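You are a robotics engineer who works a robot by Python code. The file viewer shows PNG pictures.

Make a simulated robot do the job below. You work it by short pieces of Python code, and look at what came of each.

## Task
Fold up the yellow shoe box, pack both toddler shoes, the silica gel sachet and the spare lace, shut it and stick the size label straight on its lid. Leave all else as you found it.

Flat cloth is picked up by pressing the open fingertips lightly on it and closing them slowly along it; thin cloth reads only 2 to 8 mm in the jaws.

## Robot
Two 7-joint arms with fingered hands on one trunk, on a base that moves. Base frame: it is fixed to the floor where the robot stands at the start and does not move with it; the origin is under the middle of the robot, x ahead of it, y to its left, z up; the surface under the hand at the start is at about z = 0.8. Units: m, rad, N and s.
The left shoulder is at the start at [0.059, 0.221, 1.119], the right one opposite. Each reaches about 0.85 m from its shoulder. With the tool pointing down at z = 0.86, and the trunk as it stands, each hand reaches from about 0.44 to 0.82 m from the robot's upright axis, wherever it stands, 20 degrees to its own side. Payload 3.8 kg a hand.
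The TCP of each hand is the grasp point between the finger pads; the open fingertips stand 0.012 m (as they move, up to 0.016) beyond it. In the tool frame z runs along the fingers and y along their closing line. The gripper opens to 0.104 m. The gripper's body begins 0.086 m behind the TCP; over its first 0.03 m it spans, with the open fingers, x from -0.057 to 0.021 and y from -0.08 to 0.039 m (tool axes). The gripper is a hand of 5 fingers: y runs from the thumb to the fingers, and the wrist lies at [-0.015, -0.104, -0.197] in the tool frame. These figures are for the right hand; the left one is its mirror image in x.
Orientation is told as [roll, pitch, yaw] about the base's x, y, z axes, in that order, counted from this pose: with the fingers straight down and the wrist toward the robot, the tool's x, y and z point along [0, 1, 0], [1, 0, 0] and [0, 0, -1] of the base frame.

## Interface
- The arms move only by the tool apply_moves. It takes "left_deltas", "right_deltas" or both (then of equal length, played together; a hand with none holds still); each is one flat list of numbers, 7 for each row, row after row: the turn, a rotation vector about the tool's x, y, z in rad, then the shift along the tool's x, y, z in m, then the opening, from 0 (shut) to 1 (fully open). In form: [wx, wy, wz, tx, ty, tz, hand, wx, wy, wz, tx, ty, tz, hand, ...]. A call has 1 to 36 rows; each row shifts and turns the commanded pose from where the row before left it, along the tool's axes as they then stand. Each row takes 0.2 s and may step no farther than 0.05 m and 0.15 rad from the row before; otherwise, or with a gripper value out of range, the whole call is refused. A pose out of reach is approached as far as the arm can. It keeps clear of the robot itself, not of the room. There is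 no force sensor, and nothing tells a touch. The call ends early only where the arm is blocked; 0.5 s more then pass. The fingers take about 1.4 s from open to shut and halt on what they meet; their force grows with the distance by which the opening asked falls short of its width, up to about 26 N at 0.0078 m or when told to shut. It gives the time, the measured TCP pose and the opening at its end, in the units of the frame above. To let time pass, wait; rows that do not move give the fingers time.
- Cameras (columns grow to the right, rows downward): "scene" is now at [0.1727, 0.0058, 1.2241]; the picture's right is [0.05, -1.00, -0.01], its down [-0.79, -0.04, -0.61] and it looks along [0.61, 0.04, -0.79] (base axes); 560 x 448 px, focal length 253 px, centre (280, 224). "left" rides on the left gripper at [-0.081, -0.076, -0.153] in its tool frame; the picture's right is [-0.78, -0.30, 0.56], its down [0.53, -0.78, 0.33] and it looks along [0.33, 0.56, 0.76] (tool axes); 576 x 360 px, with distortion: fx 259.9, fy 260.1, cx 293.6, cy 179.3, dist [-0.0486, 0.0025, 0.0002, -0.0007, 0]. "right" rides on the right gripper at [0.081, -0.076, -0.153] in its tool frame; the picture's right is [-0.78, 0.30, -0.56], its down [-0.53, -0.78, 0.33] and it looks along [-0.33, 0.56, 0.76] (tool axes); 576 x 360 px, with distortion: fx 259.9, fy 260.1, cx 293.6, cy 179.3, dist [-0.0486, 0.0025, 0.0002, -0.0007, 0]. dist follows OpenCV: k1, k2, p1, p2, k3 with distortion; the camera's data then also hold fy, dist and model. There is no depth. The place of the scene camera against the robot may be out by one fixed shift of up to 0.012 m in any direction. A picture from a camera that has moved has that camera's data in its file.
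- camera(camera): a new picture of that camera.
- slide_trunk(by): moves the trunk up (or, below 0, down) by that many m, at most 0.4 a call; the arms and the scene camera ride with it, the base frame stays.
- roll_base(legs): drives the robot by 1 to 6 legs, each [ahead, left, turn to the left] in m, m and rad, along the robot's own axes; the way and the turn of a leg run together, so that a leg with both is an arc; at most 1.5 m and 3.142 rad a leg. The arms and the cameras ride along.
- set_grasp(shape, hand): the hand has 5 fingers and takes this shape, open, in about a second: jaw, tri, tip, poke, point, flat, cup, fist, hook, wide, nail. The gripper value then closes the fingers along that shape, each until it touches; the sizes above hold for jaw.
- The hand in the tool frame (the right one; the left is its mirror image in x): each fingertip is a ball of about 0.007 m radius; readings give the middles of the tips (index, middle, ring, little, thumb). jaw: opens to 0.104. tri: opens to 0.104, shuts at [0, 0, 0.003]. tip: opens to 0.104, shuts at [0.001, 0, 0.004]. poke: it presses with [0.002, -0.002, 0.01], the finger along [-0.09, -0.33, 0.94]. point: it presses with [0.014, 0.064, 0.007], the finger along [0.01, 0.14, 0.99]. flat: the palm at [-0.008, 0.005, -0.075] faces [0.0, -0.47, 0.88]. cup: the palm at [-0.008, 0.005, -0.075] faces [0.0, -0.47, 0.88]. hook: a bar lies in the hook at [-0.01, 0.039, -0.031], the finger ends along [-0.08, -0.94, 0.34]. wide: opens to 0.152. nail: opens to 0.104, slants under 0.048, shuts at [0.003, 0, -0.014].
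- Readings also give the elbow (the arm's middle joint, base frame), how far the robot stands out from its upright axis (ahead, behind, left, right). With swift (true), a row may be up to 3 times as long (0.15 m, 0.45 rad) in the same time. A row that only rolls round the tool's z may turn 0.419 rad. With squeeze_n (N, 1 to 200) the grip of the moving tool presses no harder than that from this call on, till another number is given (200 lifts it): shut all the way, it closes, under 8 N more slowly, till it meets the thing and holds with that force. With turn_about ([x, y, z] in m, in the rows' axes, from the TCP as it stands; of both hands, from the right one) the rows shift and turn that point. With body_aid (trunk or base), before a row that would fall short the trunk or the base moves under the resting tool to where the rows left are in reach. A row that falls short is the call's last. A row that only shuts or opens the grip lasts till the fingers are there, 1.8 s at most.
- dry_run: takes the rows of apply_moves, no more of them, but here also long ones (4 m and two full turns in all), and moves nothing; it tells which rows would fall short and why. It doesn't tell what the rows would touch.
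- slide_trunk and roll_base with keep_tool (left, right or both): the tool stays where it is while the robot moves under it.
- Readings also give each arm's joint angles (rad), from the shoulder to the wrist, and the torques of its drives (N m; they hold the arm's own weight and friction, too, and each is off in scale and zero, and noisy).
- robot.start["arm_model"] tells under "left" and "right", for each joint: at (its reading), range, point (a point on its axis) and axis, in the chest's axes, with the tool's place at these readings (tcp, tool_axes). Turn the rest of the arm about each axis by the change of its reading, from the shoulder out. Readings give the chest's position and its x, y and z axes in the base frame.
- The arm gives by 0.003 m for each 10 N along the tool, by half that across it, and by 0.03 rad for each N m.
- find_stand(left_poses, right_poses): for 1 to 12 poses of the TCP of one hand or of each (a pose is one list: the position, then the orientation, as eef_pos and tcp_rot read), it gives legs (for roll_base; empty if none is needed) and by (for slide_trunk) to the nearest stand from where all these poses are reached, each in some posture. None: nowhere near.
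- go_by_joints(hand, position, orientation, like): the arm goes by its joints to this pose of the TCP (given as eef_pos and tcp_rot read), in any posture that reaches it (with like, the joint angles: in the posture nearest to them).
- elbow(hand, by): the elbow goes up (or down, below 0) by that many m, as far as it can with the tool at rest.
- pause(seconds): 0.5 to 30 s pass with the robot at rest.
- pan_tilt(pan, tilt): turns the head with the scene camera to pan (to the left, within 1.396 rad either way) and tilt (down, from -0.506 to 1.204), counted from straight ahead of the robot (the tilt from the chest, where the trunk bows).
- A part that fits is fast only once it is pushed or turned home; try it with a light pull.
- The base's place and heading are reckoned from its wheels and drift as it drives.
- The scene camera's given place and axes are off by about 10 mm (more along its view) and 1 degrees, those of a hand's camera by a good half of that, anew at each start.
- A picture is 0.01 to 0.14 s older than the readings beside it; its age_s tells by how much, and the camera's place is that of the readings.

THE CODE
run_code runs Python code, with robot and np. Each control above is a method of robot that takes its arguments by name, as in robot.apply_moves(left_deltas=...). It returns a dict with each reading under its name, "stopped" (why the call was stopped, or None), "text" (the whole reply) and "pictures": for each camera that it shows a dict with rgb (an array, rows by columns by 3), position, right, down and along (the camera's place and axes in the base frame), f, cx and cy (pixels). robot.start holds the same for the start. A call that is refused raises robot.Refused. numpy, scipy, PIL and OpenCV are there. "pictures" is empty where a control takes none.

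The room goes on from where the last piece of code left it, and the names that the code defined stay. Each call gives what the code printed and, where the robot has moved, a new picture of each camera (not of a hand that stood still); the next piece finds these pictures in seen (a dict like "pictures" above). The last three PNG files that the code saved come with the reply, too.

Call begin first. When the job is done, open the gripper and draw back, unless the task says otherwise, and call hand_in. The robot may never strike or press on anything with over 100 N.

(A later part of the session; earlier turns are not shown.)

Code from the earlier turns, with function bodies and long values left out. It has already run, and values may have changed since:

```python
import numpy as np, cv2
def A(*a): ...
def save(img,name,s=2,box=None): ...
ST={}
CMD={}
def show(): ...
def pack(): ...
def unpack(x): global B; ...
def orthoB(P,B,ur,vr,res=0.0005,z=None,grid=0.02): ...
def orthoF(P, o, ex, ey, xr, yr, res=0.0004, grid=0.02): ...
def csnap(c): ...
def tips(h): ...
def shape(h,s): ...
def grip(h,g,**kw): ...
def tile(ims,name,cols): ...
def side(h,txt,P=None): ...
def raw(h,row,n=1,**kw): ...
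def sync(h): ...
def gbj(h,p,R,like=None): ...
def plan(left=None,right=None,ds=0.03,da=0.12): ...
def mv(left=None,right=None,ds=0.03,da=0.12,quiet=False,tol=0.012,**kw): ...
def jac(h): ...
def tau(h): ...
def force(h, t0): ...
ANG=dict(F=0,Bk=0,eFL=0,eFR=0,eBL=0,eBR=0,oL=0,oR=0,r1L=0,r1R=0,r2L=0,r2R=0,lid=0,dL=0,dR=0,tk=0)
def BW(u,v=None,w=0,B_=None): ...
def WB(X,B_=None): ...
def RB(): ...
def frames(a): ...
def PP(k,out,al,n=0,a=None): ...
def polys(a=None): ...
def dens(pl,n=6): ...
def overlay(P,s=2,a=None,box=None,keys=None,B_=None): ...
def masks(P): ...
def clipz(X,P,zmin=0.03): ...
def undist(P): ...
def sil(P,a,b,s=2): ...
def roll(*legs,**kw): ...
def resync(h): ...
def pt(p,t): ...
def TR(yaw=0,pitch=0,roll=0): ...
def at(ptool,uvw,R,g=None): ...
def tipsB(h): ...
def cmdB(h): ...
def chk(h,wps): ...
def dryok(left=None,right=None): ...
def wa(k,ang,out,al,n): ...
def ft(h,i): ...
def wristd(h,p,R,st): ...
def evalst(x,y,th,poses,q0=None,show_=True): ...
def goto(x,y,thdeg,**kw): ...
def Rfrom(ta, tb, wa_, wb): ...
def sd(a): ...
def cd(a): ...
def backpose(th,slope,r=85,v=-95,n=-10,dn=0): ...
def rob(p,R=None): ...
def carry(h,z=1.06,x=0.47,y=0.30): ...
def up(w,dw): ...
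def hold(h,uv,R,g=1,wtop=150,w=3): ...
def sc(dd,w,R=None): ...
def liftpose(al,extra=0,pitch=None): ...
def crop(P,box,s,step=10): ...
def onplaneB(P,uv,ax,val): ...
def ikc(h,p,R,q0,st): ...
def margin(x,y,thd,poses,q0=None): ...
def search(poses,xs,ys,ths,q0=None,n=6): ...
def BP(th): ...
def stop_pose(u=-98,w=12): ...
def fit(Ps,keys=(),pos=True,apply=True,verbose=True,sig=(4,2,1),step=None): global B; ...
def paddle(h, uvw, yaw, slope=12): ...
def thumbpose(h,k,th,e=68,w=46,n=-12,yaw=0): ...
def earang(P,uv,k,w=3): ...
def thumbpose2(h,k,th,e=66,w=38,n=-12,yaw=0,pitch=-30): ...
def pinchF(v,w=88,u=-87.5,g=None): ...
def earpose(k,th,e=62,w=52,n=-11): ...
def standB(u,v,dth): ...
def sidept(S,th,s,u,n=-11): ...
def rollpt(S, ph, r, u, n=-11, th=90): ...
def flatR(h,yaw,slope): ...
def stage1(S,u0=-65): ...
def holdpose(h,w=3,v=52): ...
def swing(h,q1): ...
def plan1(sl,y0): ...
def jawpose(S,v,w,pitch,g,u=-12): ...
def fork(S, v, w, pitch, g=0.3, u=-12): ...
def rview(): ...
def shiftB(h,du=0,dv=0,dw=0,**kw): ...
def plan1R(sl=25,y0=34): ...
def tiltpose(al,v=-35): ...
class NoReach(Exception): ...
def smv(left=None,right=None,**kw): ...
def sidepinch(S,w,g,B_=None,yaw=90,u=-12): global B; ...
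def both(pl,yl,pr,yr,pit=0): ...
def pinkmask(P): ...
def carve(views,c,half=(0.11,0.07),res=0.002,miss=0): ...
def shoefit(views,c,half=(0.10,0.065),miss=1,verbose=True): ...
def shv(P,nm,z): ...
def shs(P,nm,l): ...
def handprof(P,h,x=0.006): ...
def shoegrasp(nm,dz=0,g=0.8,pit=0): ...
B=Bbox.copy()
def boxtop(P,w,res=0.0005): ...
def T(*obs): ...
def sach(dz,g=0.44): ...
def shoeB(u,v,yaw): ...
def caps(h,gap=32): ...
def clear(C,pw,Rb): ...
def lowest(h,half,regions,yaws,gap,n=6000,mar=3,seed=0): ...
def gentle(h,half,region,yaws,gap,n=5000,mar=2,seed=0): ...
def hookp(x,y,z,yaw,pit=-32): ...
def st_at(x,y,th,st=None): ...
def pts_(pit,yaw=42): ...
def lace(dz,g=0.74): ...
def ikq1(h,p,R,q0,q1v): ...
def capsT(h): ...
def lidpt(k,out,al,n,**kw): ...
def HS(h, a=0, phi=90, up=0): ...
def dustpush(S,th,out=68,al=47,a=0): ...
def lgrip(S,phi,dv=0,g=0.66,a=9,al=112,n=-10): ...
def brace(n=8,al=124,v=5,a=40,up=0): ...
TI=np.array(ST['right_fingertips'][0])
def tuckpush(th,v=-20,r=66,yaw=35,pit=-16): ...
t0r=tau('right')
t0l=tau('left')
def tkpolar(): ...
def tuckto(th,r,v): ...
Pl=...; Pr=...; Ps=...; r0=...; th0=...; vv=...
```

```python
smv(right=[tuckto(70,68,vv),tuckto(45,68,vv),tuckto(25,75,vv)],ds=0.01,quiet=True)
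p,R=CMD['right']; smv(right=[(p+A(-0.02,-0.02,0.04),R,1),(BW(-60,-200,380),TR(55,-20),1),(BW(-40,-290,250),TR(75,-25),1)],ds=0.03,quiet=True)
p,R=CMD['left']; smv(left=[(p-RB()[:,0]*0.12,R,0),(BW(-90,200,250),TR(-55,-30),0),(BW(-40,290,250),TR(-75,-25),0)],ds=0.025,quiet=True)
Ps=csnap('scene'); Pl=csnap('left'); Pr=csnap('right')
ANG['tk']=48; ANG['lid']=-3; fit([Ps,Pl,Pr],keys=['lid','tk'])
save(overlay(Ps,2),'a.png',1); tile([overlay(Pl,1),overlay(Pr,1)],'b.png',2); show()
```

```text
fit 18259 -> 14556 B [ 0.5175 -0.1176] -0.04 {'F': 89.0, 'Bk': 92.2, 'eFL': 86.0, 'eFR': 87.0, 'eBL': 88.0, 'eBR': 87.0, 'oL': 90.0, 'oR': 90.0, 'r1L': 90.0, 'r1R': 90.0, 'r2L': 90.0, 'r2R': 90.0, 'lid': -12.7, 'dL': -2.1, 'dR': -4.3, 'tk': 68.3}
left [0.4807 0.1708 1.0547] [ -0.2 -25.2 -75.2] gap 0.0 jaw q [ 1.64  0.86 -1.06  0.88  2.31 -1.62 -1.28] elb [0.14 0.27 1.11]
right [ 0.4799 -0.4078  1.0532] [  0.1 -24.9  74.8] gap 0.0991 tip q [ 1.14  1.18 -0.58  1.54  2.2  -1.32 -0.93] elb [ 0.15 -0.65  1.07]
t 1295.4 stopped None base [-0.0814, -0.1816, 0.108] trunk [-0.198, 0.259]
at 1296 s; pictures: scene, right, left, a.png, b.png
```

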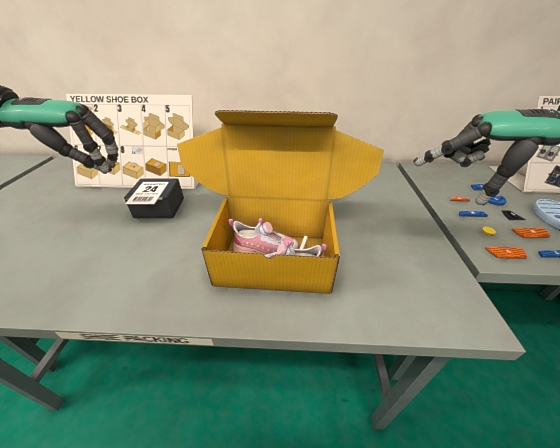

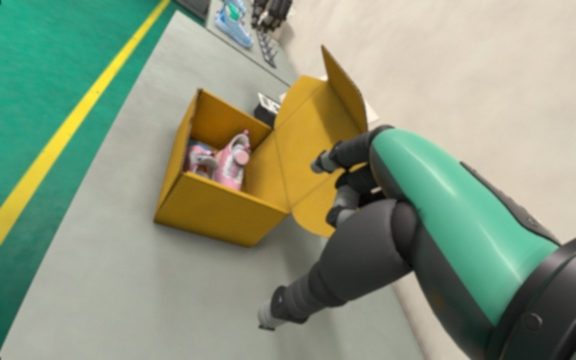

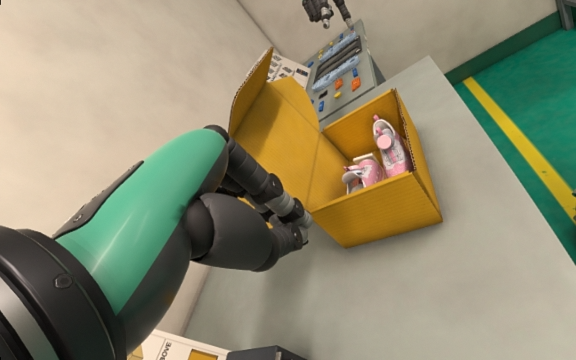

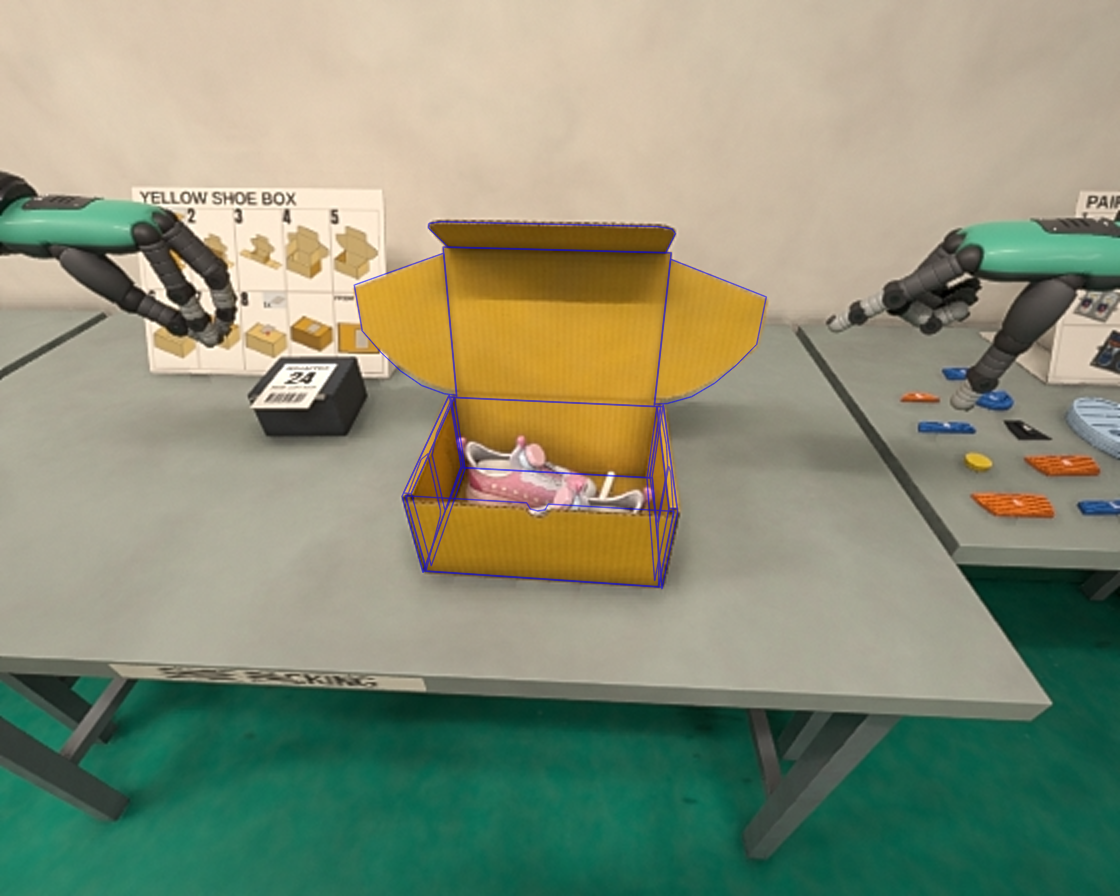

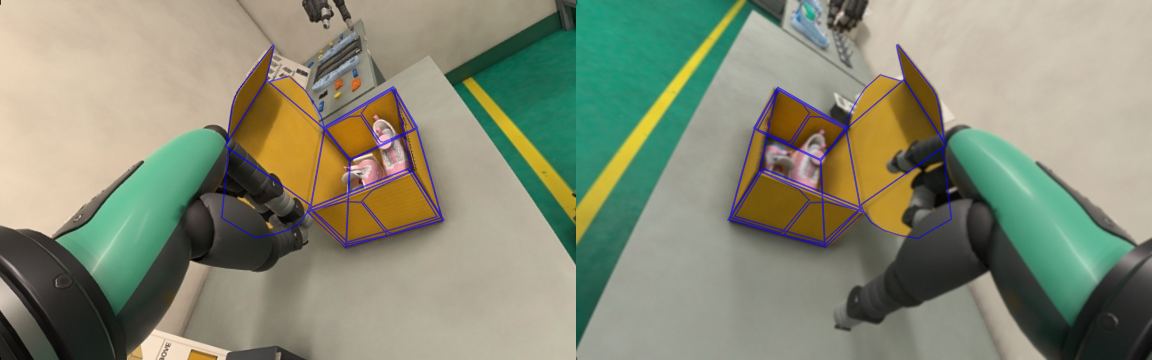

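```python
smv(left=[(BW(-130,220,240),TR(-45,-10),0.3)],right=[(BW(-80,-320,250),TR(70,-25),1)],quiet=True)
goto(*standB(-575,0,0)); resync('left'); resync('right'); pt(0,0.55)
shape('left','tri'); grip('left',0.3)
Ps=csnap('scene'); Pl=csnap('left'); Pr=csnap('right'); fit([Ps,Pl,Pr],keys=['lid','tk'])
TIh={'right':A(0,0.052,0.004),'left':A(0,0.052,0.004)}
def dustpush(S,th,out=68,al=48,a=0,lid=None,n=-9.3):
    h='left' if S=='L' else 'right'
    return at(TIh[h],lidpt('d'+S,out,al,n,**{'d'+S:th,'lid':ANG['lid'] if lid is None else lid}),HS(h,a),1)
p0,R_,_=dustpush('R',-18,a=10)
wr=[(BW(-20,-340,200),HS('right',-15),1),(p0-RB()[:,1]*0.07,R_,1),(p0,R_,1)]
DP=lambda S:[dustpush(S,th,a=a,lid=ANG['lid']+dl) for th,a,dl in((0,10,0),(15,8,3),(30,5,7),(45,2,9),(60,-2,9),(75,-5,7),(88,-8,4),(100,-10,2))]
chk('right',wr+DP('R')); dryok(right=wr+DP('R'))
wl=[pinchF(40,170,-89,0.3),pinchF(40,100,-89,0.3)]; chk('left',wl)
```

```text
base [-0.0577, -0.1225, -0.004] None
left gbj at [0.4397 0.1129 1.0469] q [ 1.6   1.35 -1.09  1.94  1.9  -1.1  -0.32] None
right gbj at [ 0.4293 -0.4292  1.0544] q [ 0.93  1.48 -0.5   1.73  2.4  -1.16 -0.98] None
fit 15899 -> 15199 B [ 0.5169 -0.1206] 0.23 {'F': 89.0, 'Bk': 92.2, 'eFL': 86.0, 'eFR': 87.0, 'eBL': 88.0, 'eBR': 87.0, 'oL': 90.0, 'oR': 90.0, 'r1L': 90.0, 'r1R': 90.0, 'r2L': 90.0, 'r2R': 90.0, 'lid': -11.8, 'dL': -2.1, 'dR': -4.3, 'tk': 67.2}
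right ik worst 0.0 q end [ 0.47  1.04 -0.56  2.    2.41 -0.11  0.18]
dry: every row is in reach
left ik worst 0.0 q end [ 1.59  0.65 -1.47  2.1   0.83 -1.55  1.43]
at 1306 s; pictures: scene, right, left
```

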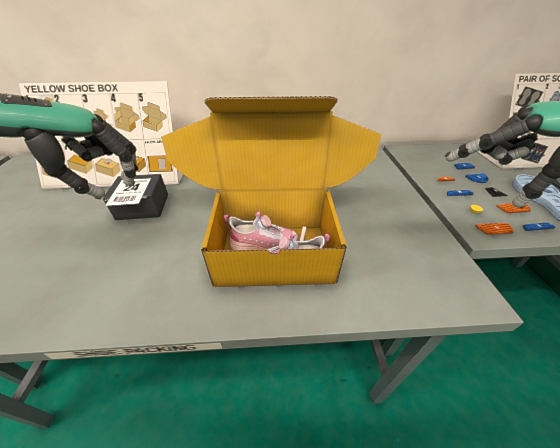

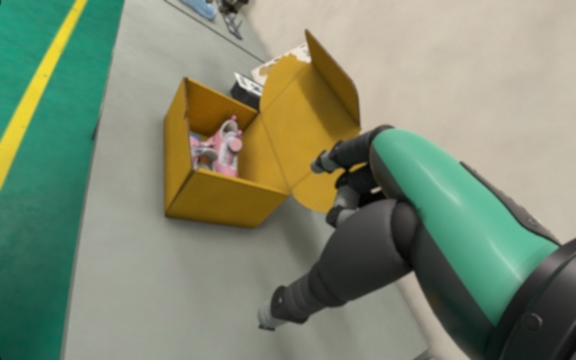

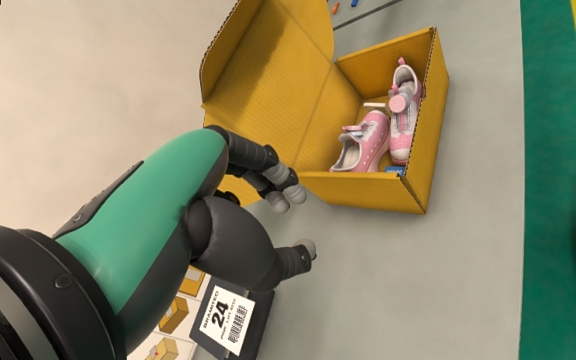

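```python
smv(left=[pinchF(45,175,-95,0.3),pinchF(45,100,-90,0.3)],ds=0.02)
t0l=tau('left'); grip('left',0,squeeze_n=22); print(ST['left_finger_gap'],np.round(force('left',t0l),1),tipsB('left')[[0,1,4]])
smv(left=[pinchF(45,93,-90,0)],ds=0.003,tol=0.02); print(np.round(force('left',t0l),1))
Ps=csnap('scene'); fit([Ps],keys=[])
p0,R_,_=dustpush('R',-18,a=10)
smv(right=[(BW(-20,-340,200),HS('right',-15),1),(p0-RB()[:,1]*0.07,R_,1),(p0,R_,1)],ds=0.02); print(tipsB('right'))
Ps=csnap('scene'); Pl=csnap('left'); Pr=csnap('right')
tile([overlay(Pl,1),overlay(Pr,1)],'b.png',2)
```

```text
left at [ 0.4273 -0.0769  0.9042] err mm [ 0.6 -0.9 -0.6] deg [-0.2 -0.   0.1] gap 0.0326
0.0013 [-0.1 -0.7 -0.2] [[-84.1  36.1  96.8]
 [-84.   53.   95.1]
 [-96.7  43.8  97.7]]
left at [ 0.4271 -0.0771  0.9035] err mm [ 0.4 -1.1  5.7] deg [-0.3 -0.5 -0.1] gap 0.0001
[-2.1  1.4 -8.5]
fit 5201 -> 5197 B [ 0.5169 -0.1214] 0.32 {'F': 89.0, 'Bk': 92.2, 'eFL': 86.0, 'eFR': 87.0, 'eBL': 88.0, 'eBR': 87.0, 'oL': 90.0, 'oR': 90.0, 'r1L': 90.0, 'r1R': 90.0, 'r2L': 90.0, 'r2R': 90.0, 'lid': -11.8, 'dL': -2.1, 'dR': -4.3, 'tk': 67.2}
right at [ 0.5857 -0.3159  0.9628] err mm [-0.7 -2.6 -0.2] deg [-0.2 -0.2 -0.1] gap 0.0991
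[[ 125.7 -182.2  158.3]
 [  72.5 -241.8  149.3]
 [  70.6 -250.1  133. ]
 [  70.2 -256.8  121. ]
 [   7.9 -204.2  158.1]]
at 1319 s; pictures: scene, right, left, b.png
```

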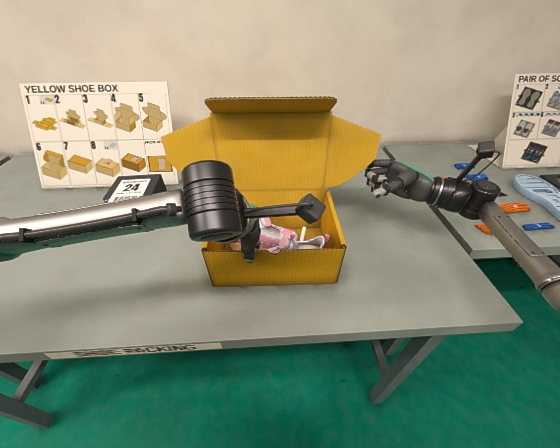

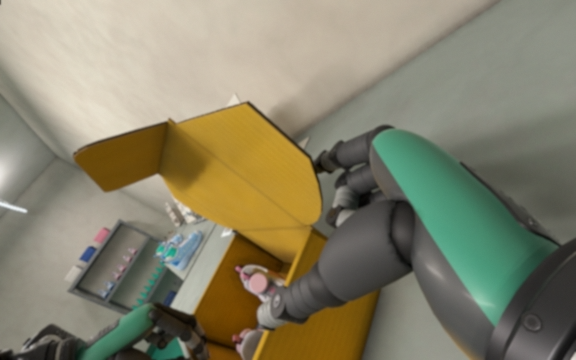

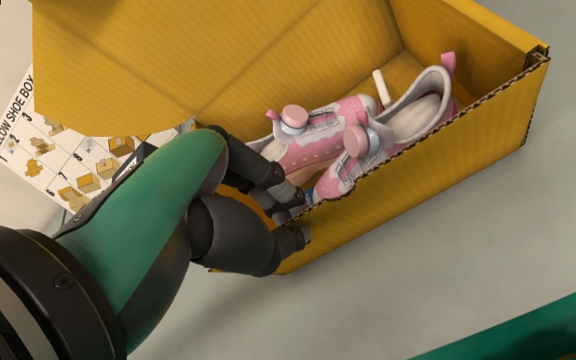

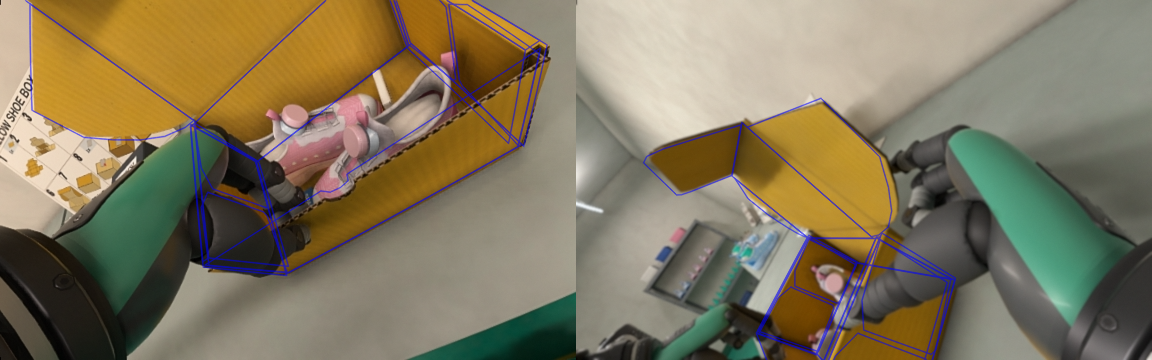

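```python
ANG['F']=87; t0r=tau('right'); lid0=ANG['lid']
dp=DP('R')
for w in dp[:4]:
    smv(right=[w],ds=0.006,quiet=True); print(np.round(force('right',t0r),1),np.round(force('left',t0l),1))
Ps=csnap('scene'); Pl=csnap('left'); Pr=csnap('right')
ANG['dR']=40; ANG['lid']=lid0+9; fit([Ps,Pr],keys=['lid','dR'])
tile([overlay(Pl,1),overlay(Pr,1)],'b.png',2); save(overlay(Ps,3,box=(150,70,450,310)),'a.png',1)
```

```text
[-1.6 -1.7 -0.1] [ -0.3   0.4 -10. ]
[-5.4 -4.1 -0.3] [-0.6  1.2 -8.4]
[-10.1  -6.8  -1.5] [-0.  -0.1 -9.3]
[-13.1  -9.7  -1.7] [ 2.2 -0.7 -9.5]
fit 13216 -> 10133 B [ 0.5165 -0.1244] -0.76 {'F': 87.0, 'Bk': 92.2, 'eFL': 86.0, 'eFR': 87.0, 'eBL': 88.0, 'eBR': 87.0, 'oL': 90.0, 'oR': 90.0, 'r1L': 90.0, 'r1R': 90.0, 'r2L': 90.0, 'r2R': 90.0, 'lid': 1.1, 'dL': -2.1, 'dR': 48.2, 'tk': 67.2}
at 1324 s; pictures: scene, right, b.png, a.png
```

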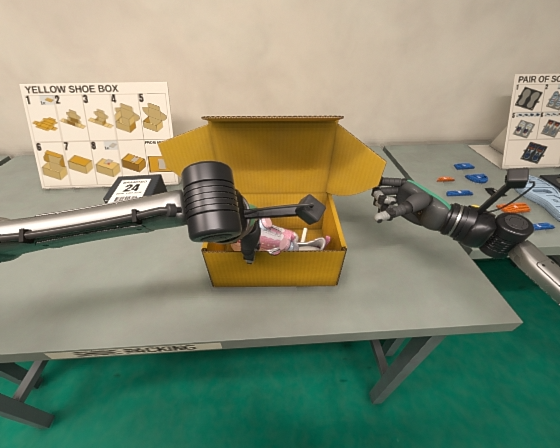

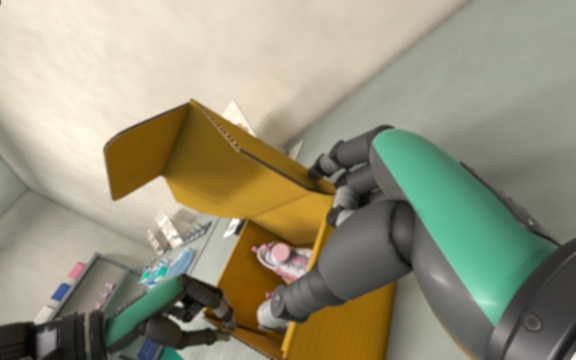

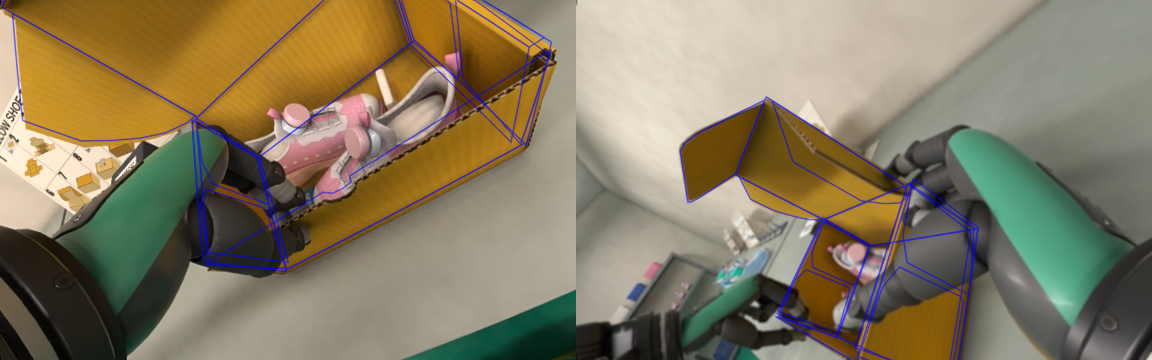

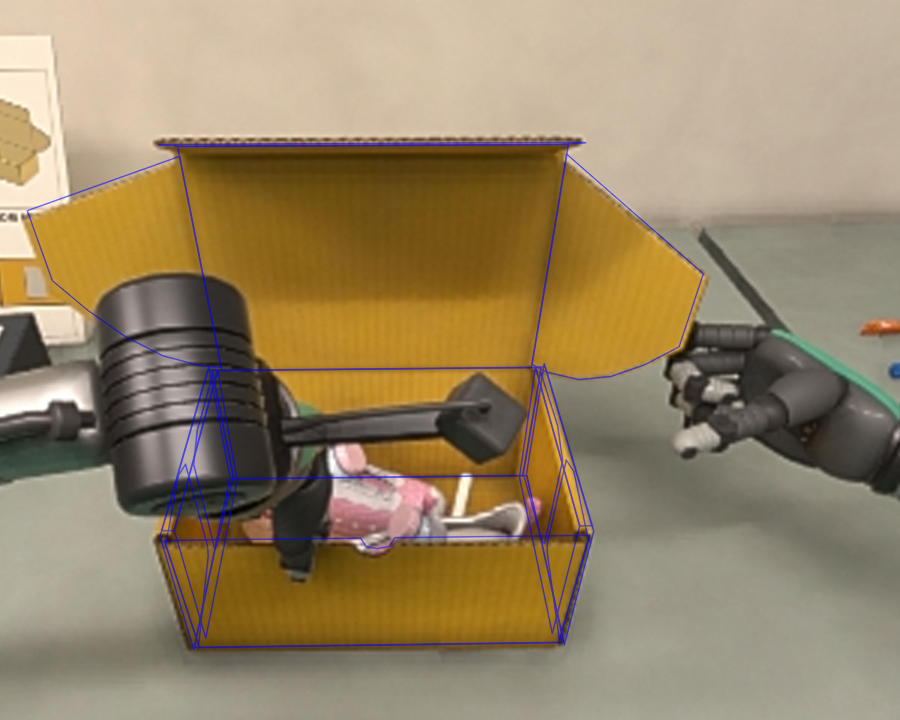

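```python
for th,a,lid in((60,-2,0),(75,-5,-2),(88,-8,-5),(100,-10,-7)):
    smv(right=[dustpush('R',th,a=a,lid=lid)],ds=0.006,quiet=True); print(th,np.round(force('left',t0l),1),tipsB('right')[0])
Ps=csnap('scene'); Pl=csnap('left'); Pr=csnap('right')
ANG['dR']=98; ANG['lid']=-5; fit([Ps,Pr,Pl],keys=['lid','dR'])
tile([overlay(Pl,1),overlay(Pr,1)],'b.png',2); save(overlay(Ps,3,box=(150,70,450,310)),'a.png',1)
```

```text
60 [ 2.  -0.4 -9.3] [  26.2 -160.7  162.9]
75 [ 2.1 -0.  -8.7] [  14.3 -143.5  163.6]
88 [ 2.3 -0.4 -9.3] [  14.4 -131.2  167.5]
100 [ 2.  -0.2 -8.5] [  17.4 -115.3  170.1]
fit 33773 -> 30027 B [ 0.5114 -0.1217] -0.56 {'F': 87.0, 'Bk': 92.2, 'eFL': 86.0, 'eFR': 87.0, 'eBL': 88.0, 'eBR': 87.0, 'oL': 90.0, 'oR': 90.0, 'r1L': 90.0, 'r1R': 90.0, 'r2L': 90.0, 'r2R': 90.0, 'lid': -5.3, 'dL': -2.1, 'dR': 96.9, 'tk': 67.2}
at 1330 s; pictures: scene, right, b.png, a.png
```

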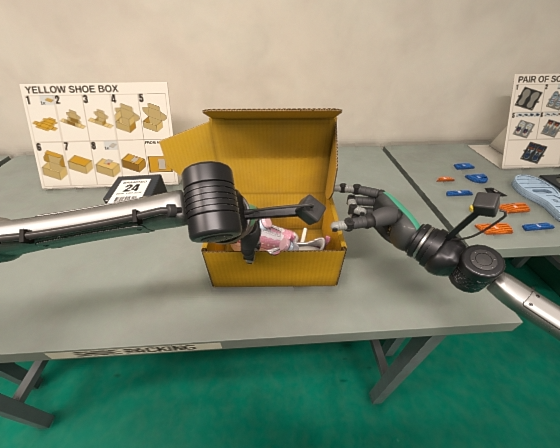

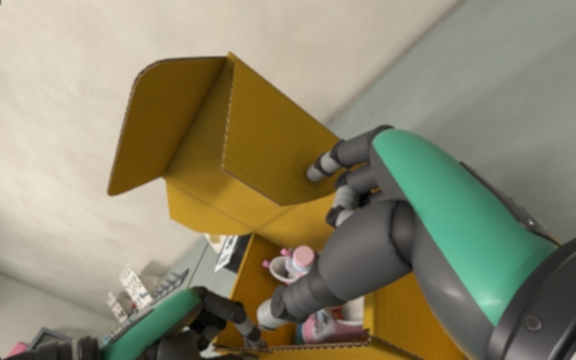

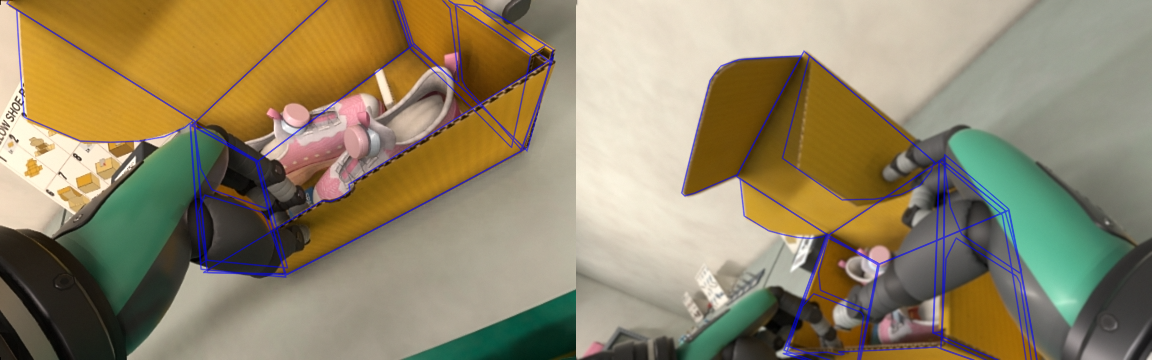

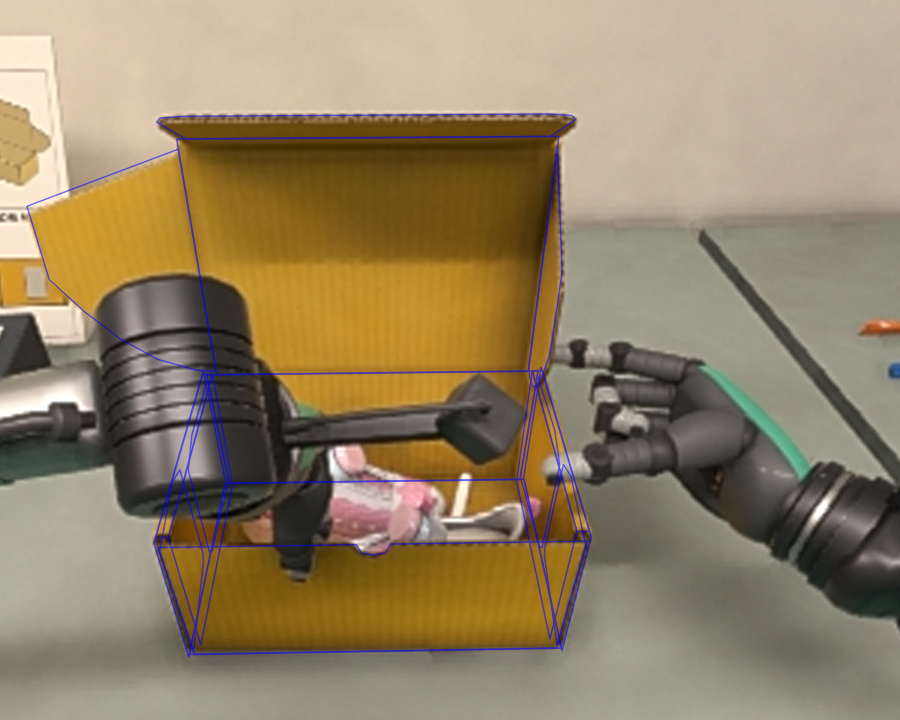

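```python
smv(right=[dustpush('R',80,a=-8,lid=-7),dustpush('R',55,a=-8,lid=-9),(BW(10,-260,175),HS('right',-15),1),(BW(-60,-280,240),TR(65,-20),1)],ds=0.015,quiet=True)
smv(left=[pinchF(45,99,-87,0)],ds=0.003,tol=0.02,quiet=True) if False else None
p,R=CMD['left']; mv(left=[(p+A(0,0,0.006),R,0)],ds=0.003,tol=0.02,quiet=True); grip('left',0.3)
p,R=CMD['left']; smv(left=[(p+A(0,0,0.08),R,0.3),(BW(-100,200,230),TR(-45,-10),0.3),(BW(-60,280,240),TR(-65,-20),1)],ds=0.025,quiet=True)
shape('left','tip'); shape('right','tri'); grip('right',0.3)
Ps=csnap('scene'); Pl=csnap('left'); Pr=csnap('right')
ANG.update(F=88,Bk=91,dR=60,lid=-9); B[0]=0.514; fit([Ps,Pr,Pl],keys=['lid','dR','dL','tk'])
tile([overlay(Pl,1),overlay(Pr,1)],'b.png',2); save(overlay(Ps,3,box=(150,70,450,310)),'a.png',1)
```

```text
fit 23987 -> 16982 B [ 0.5133 -0.1194] -1.28 {'F': 88.0, 'Bk': 91.0, 'eFL': 86.0, 'eFR': 87.0, 'eBL': 88.0, 'eBR': 87.0, 'oL': 90.0, 'oR': 90.0, 'r1L': 90.0, 'r1R': 90.0, 'r2L': 90.0, 'r2R': 90.0, 'lid': 0.1, 'dL': 1.0, 'dR': 69.3, 'tk': 64.0}
at 1348 s; pictures: scene, right, left, b.png, a.png
```

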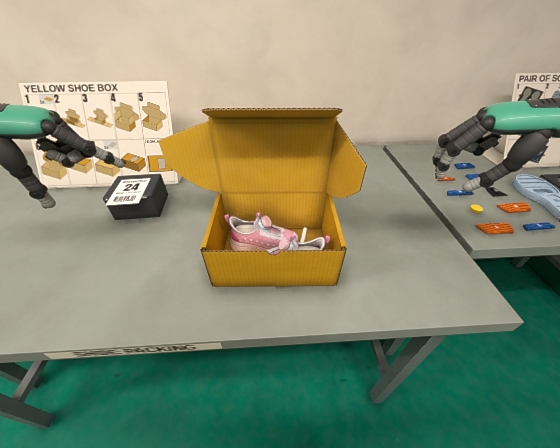

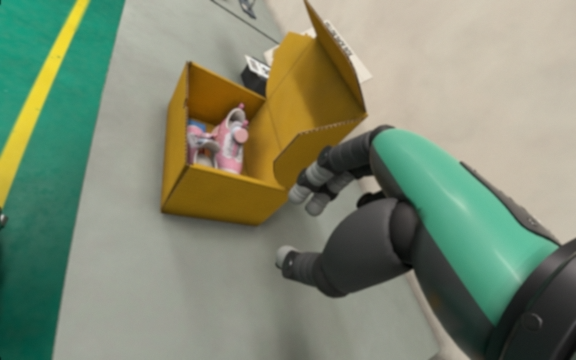

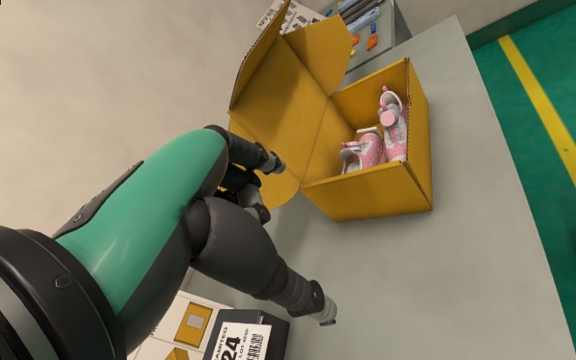

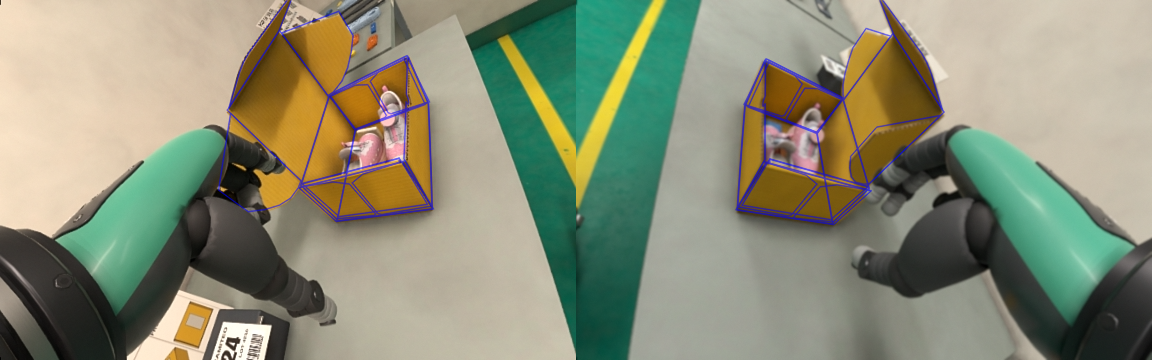

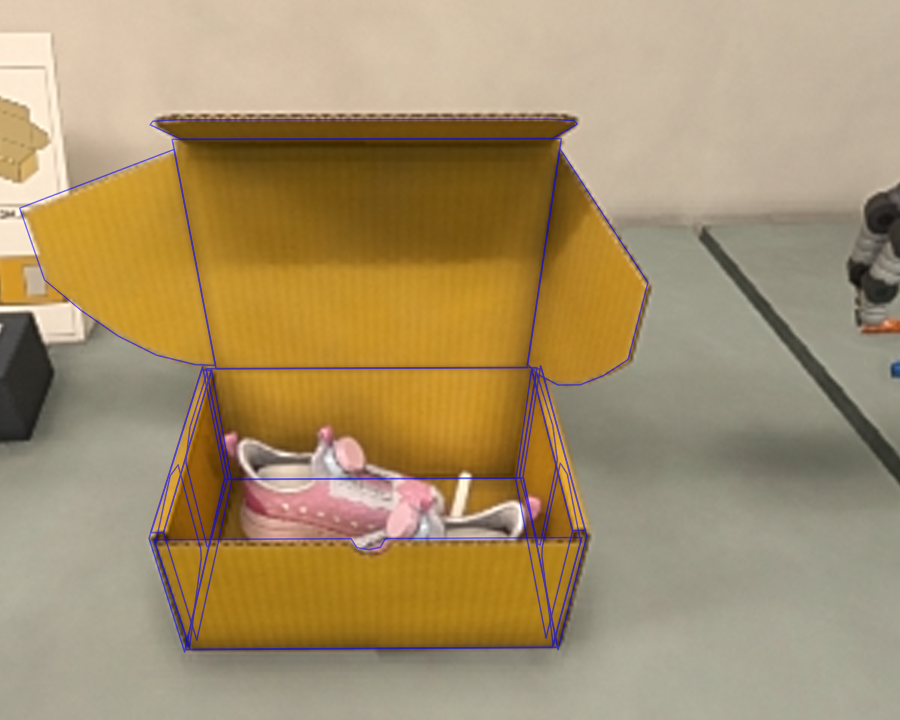

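```python
smv(right=[pinchF(-120,200,-130,0.3),pinchF(-50,175,-95,0.3),pinchF(-50,100,-88,0.3)],ds=0.02)
t0r=tau('right'); grip('right',0,squeeze_n=22); print(ST['right_finger_gap'],np.round(force('right',t0r),1),tipsB('right')[[0,1,4]])
smv(right=[pinchF(-50,93,-88,0)],ds=0.003,tol=0.02); print(np.round(force('right',t0r),1))
Ps=csnap('scene'); fit([Ps],keys=[],apply=False)
p0,R_,_=dustpush('L',-16,a=10)
wl=[(BW(-20,320,200),HS('left',-15),1),(p0+RB()[:,1]*0.07,R_,1),(p0,R_,1)]
chk('left',wl+DP('L'))
smv(left=wl,ds=0.02); print(tipsB('left'),np.round(ST['left_elbow'],2))
Ps=csnap('scene'); Pl=csnap('left'); Pr=csnap('right')
tile([overlay(Pl,1),overlay(Pr,1)],'b.png',2)
```

```text
right at [ 0.4246 -0.1663  0.9031] err mm [ 0.4  1.1 -1.7] deg [-0.1  0.1 -0.2] gap 0.0302
0.0005 [ 0.5 -0.6  1.9] [[-83.5 -43.5  94.5]
 [-84.2 -57.2  96.2]
 [-96.5 -49.5  95.7]]
right at [ 0.4244 -0.1671  0.9032] err mm [0.2 0.3 5.4] deg [ 0.2 -0.3 -0.2] gap 0.0001
[-1.6  0.9 -7.7]
fit 4963 -> 4869 B [ 0.5153 -0.1205] -0.28 {'F': 88.0, 'Bk': 91.0, 'eFL': 86.0, 'eFR': 87.0, 'eBL': 88.0, 'eBR': 87.0, 'oL': 90.0, 'oR': 90.0, 'r1L': 90.0, 'r1R': 90.0, 'r2L': 90.0, 'r2R': 90.0, 'lid': 0.1, 'dL': 1.0, 'dR': 69.3, 'tk': 64.0}
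left ik worst 0.0 q end [ 0.39  1.02 -0.5   1.99  2.46 -0.16  0.09]
left at [0.5771 0.0741 0.9699] err mm [-0.8  1.6  0.6] deg [-0.1 -0.2  0.3] gap 0.1026
[[115.4 181.7 165.2]
 [ 64.7 241.2 155.7]
 [ 61.  250.5 139.9]
 [ 62.1 255.6 129.8]
 [ -0.4 203.2 164.6]] [0.18 0.27 0.96]
at 1362 s; pictures: scene, right, left, b.png
```

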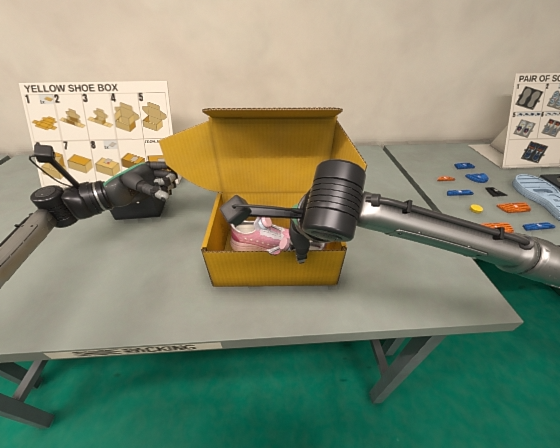

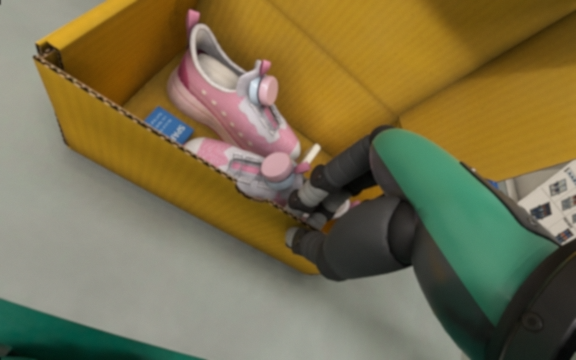

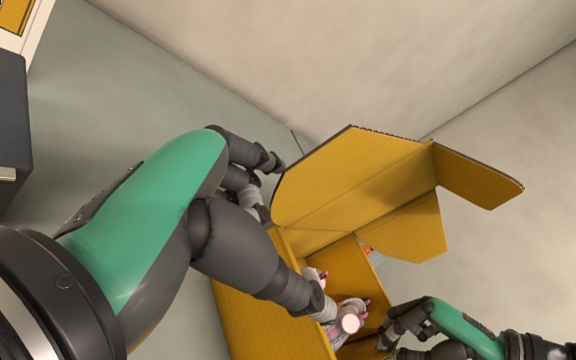

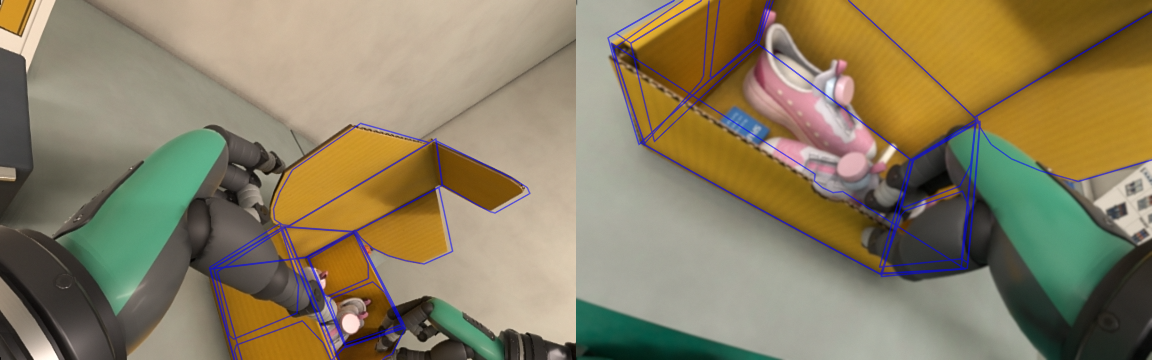

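```python
B=A(0.5145,-0.1205,B[2],np.radians(-0.3)); ANG['lid']=-2
for th,a,lid in((0,10,-2),(15,8,0),(30,5,3),(45,2,5)):
    smv(left=[dustpush('L',th,a=a,lid=lid)],ds=0.006,quiet=True); print(th,np.round(force('right',t0r),1),tipsB('left')[0])
Pl0=csnap('left')
for th,a,lid in((60,-2,5),(75,-5,3),(88,-8,1),(100,-10,-1)):
    smv(left=[dustpush('L',th,a=a,lid=lid)],ds=0.006,quiet=True); print(th,np.round(force('right',t0r),1),tipsB('left')[0])
Ps=csnap('scene'); Pl=csnap('left'); Pr=csnap('right')
ANG['dL']=96; ANG['lid']=3; fit([Ps,Pl],keys=['lid','dL'],pos=False)
tile([Pl0['rgb'],overlay(Pl,1)],'b.png',2); save(overlay(Ps,3,box=(130,70,430,310)),'a.png',1)
```

```text
0 [ 0.5 -2.3 -6.6] [ 98.4 185.5 162. ]
15 [ 0.7 -1.2 -6.4] [ 82.2 187.  163.9]
30 [ 1.7  0.4 -6.3] [ 62.4 183.3 163.7]
45 [ 1.4  1.3 -6.5] [ 44.5 173.2 159.6]
60 [ 0.8  1.  -6.3] [ 32.1 162.2 160.3]
75 [ 1.9  1.7 -6.7] [ 20.5 146.4 160. ]
88 [ 1.1  1.6 -6.4] [ 10.5 129.2 162.5]
100 [ 1.2  1.7 -6.5] [ 13.1 116.9 164.8]
fit 13826 -> 13140 B [ 0.5145 -0.1205] -0.3 {'F': 88.0, 'Bk': 91.0, 'eFL': 86.0, 'eFR': 87.0, 'eBL': 88.0, 'eBR': 87.0, 'oL': 90.0, 'oR': 90.0, 'r1L': 90.0, 'r1R': 90.0, 'r2L': 90.0, 'r2R': 90.0, 'lid': 1.4, 'dL': 97.9, 'dR': 69.3, 'tk': 64.0}
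at 1372 s; pictures: scene, left, b.png, a.png
```

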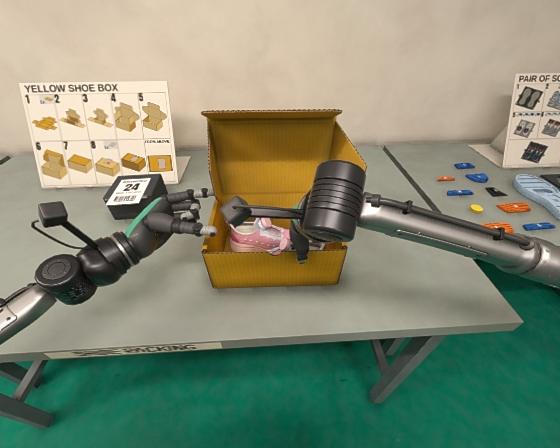

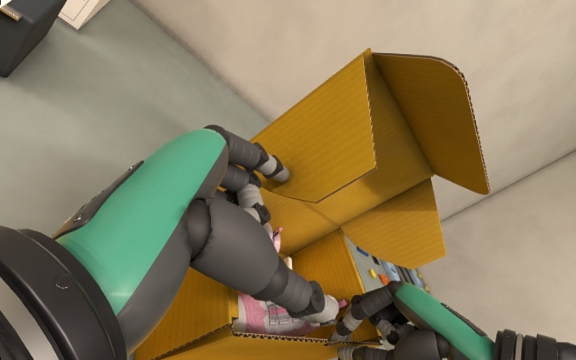

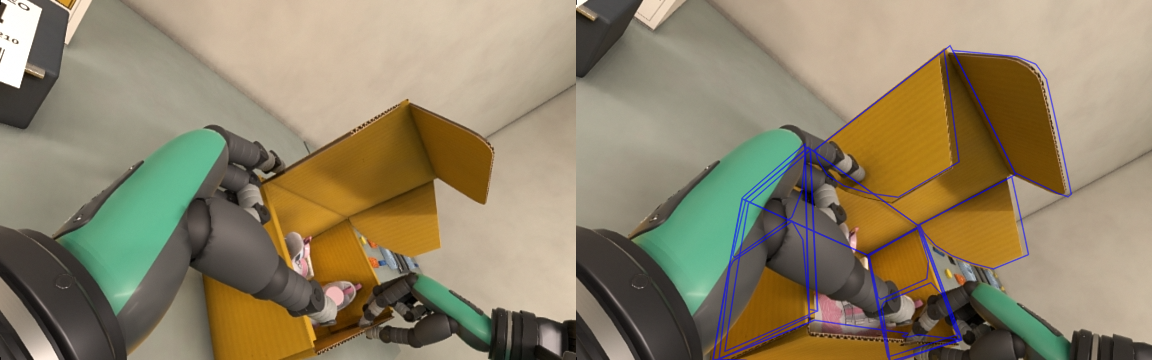

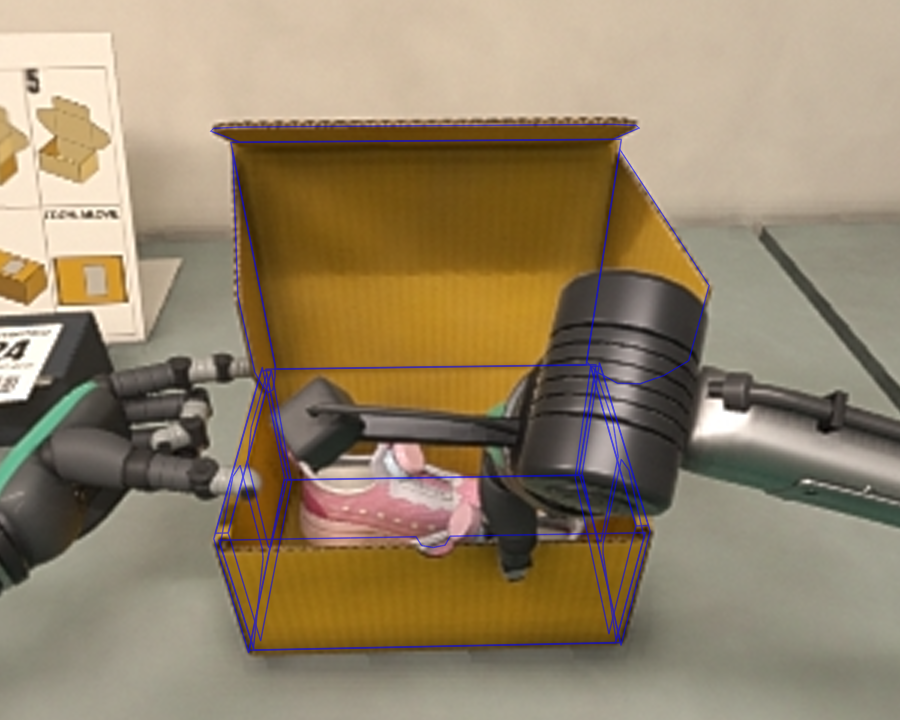

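```python
smv(left=[dustpush('L',80,a=-8,lid=0),dustpush('L',55,a=-8,lid=-2),(BW(0,250,185),HS('left',-15),1),(BW(-60,280,240),TR(-65,-20),1)],ds=0.015,quiet=True)
p,R=CMD['right']; mv(right=[(p+A(0,0,0.006),R,0)],ds=0.003,tol=0.02,quiet=True); grip('right',0.3)
p,R=CMD['right']; smv(right=[(p+A(-0.01,0,0.08),R,0.3),(BW(-130,-200,230),TR(45,-10),0.3),(BW(-70,-290,240),TR(65,-20),1)],ds=0.025,quiet=True)
shape('left','jaw'); shape('right','jaw')
Ps=csnap('scene'); Pl=csnap('left'); Pr=csnap('right')
ANG.update(dL=68); fit([Ps,Pr,Pl],keys=['lid','dR','dL','tk'])
fit([Ps],keys=[],apply=False)
tile([overlay(Pl,1),overlay(Pr,1)],'b.png',2); save(overlay(Ps,3,box=(130,70,430,310)),'a.png',1)
```

```text
fit 17809 -> 17163 B [ 0.5133 -0.12  ] -0.17 {'F': 88.0, 'Bk': 91.0, 'eFL': 86.0, 'eFR': 87.0, 'eBL': 88.0, 'eBR': 87.0, 'oL': 90.0, 'oR': 90.0, 'r1L': 90.0, 'r1R': 90.0, 'r2L': 90.0, 'r2R': 90.0, 'lid': 0.3, 'dL': 70.1, 'dR': 70.0, 'tk': 64.0}
fit 4923 -> 4819 B [ 0.5123 -0.1206] 0.43 {'F': 88.0, 'Bk': 91.0, 'eFL': 86.0, 'eFR': 87.0, 'eBL': 88.0, 'eBR': 87.0, 'oL': 90.0, 'oR': 90.0, 'r1L': 90.0, 'r1R': 90.0, 'r2L': 90.0, 'r2R': 90.0, 'lid': 0.3, 'dL': 70.1, 'dR': 70.0, 'tk': 64.0}
at 1388 s; pictures: scene, right, left, b.png, a.png
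```

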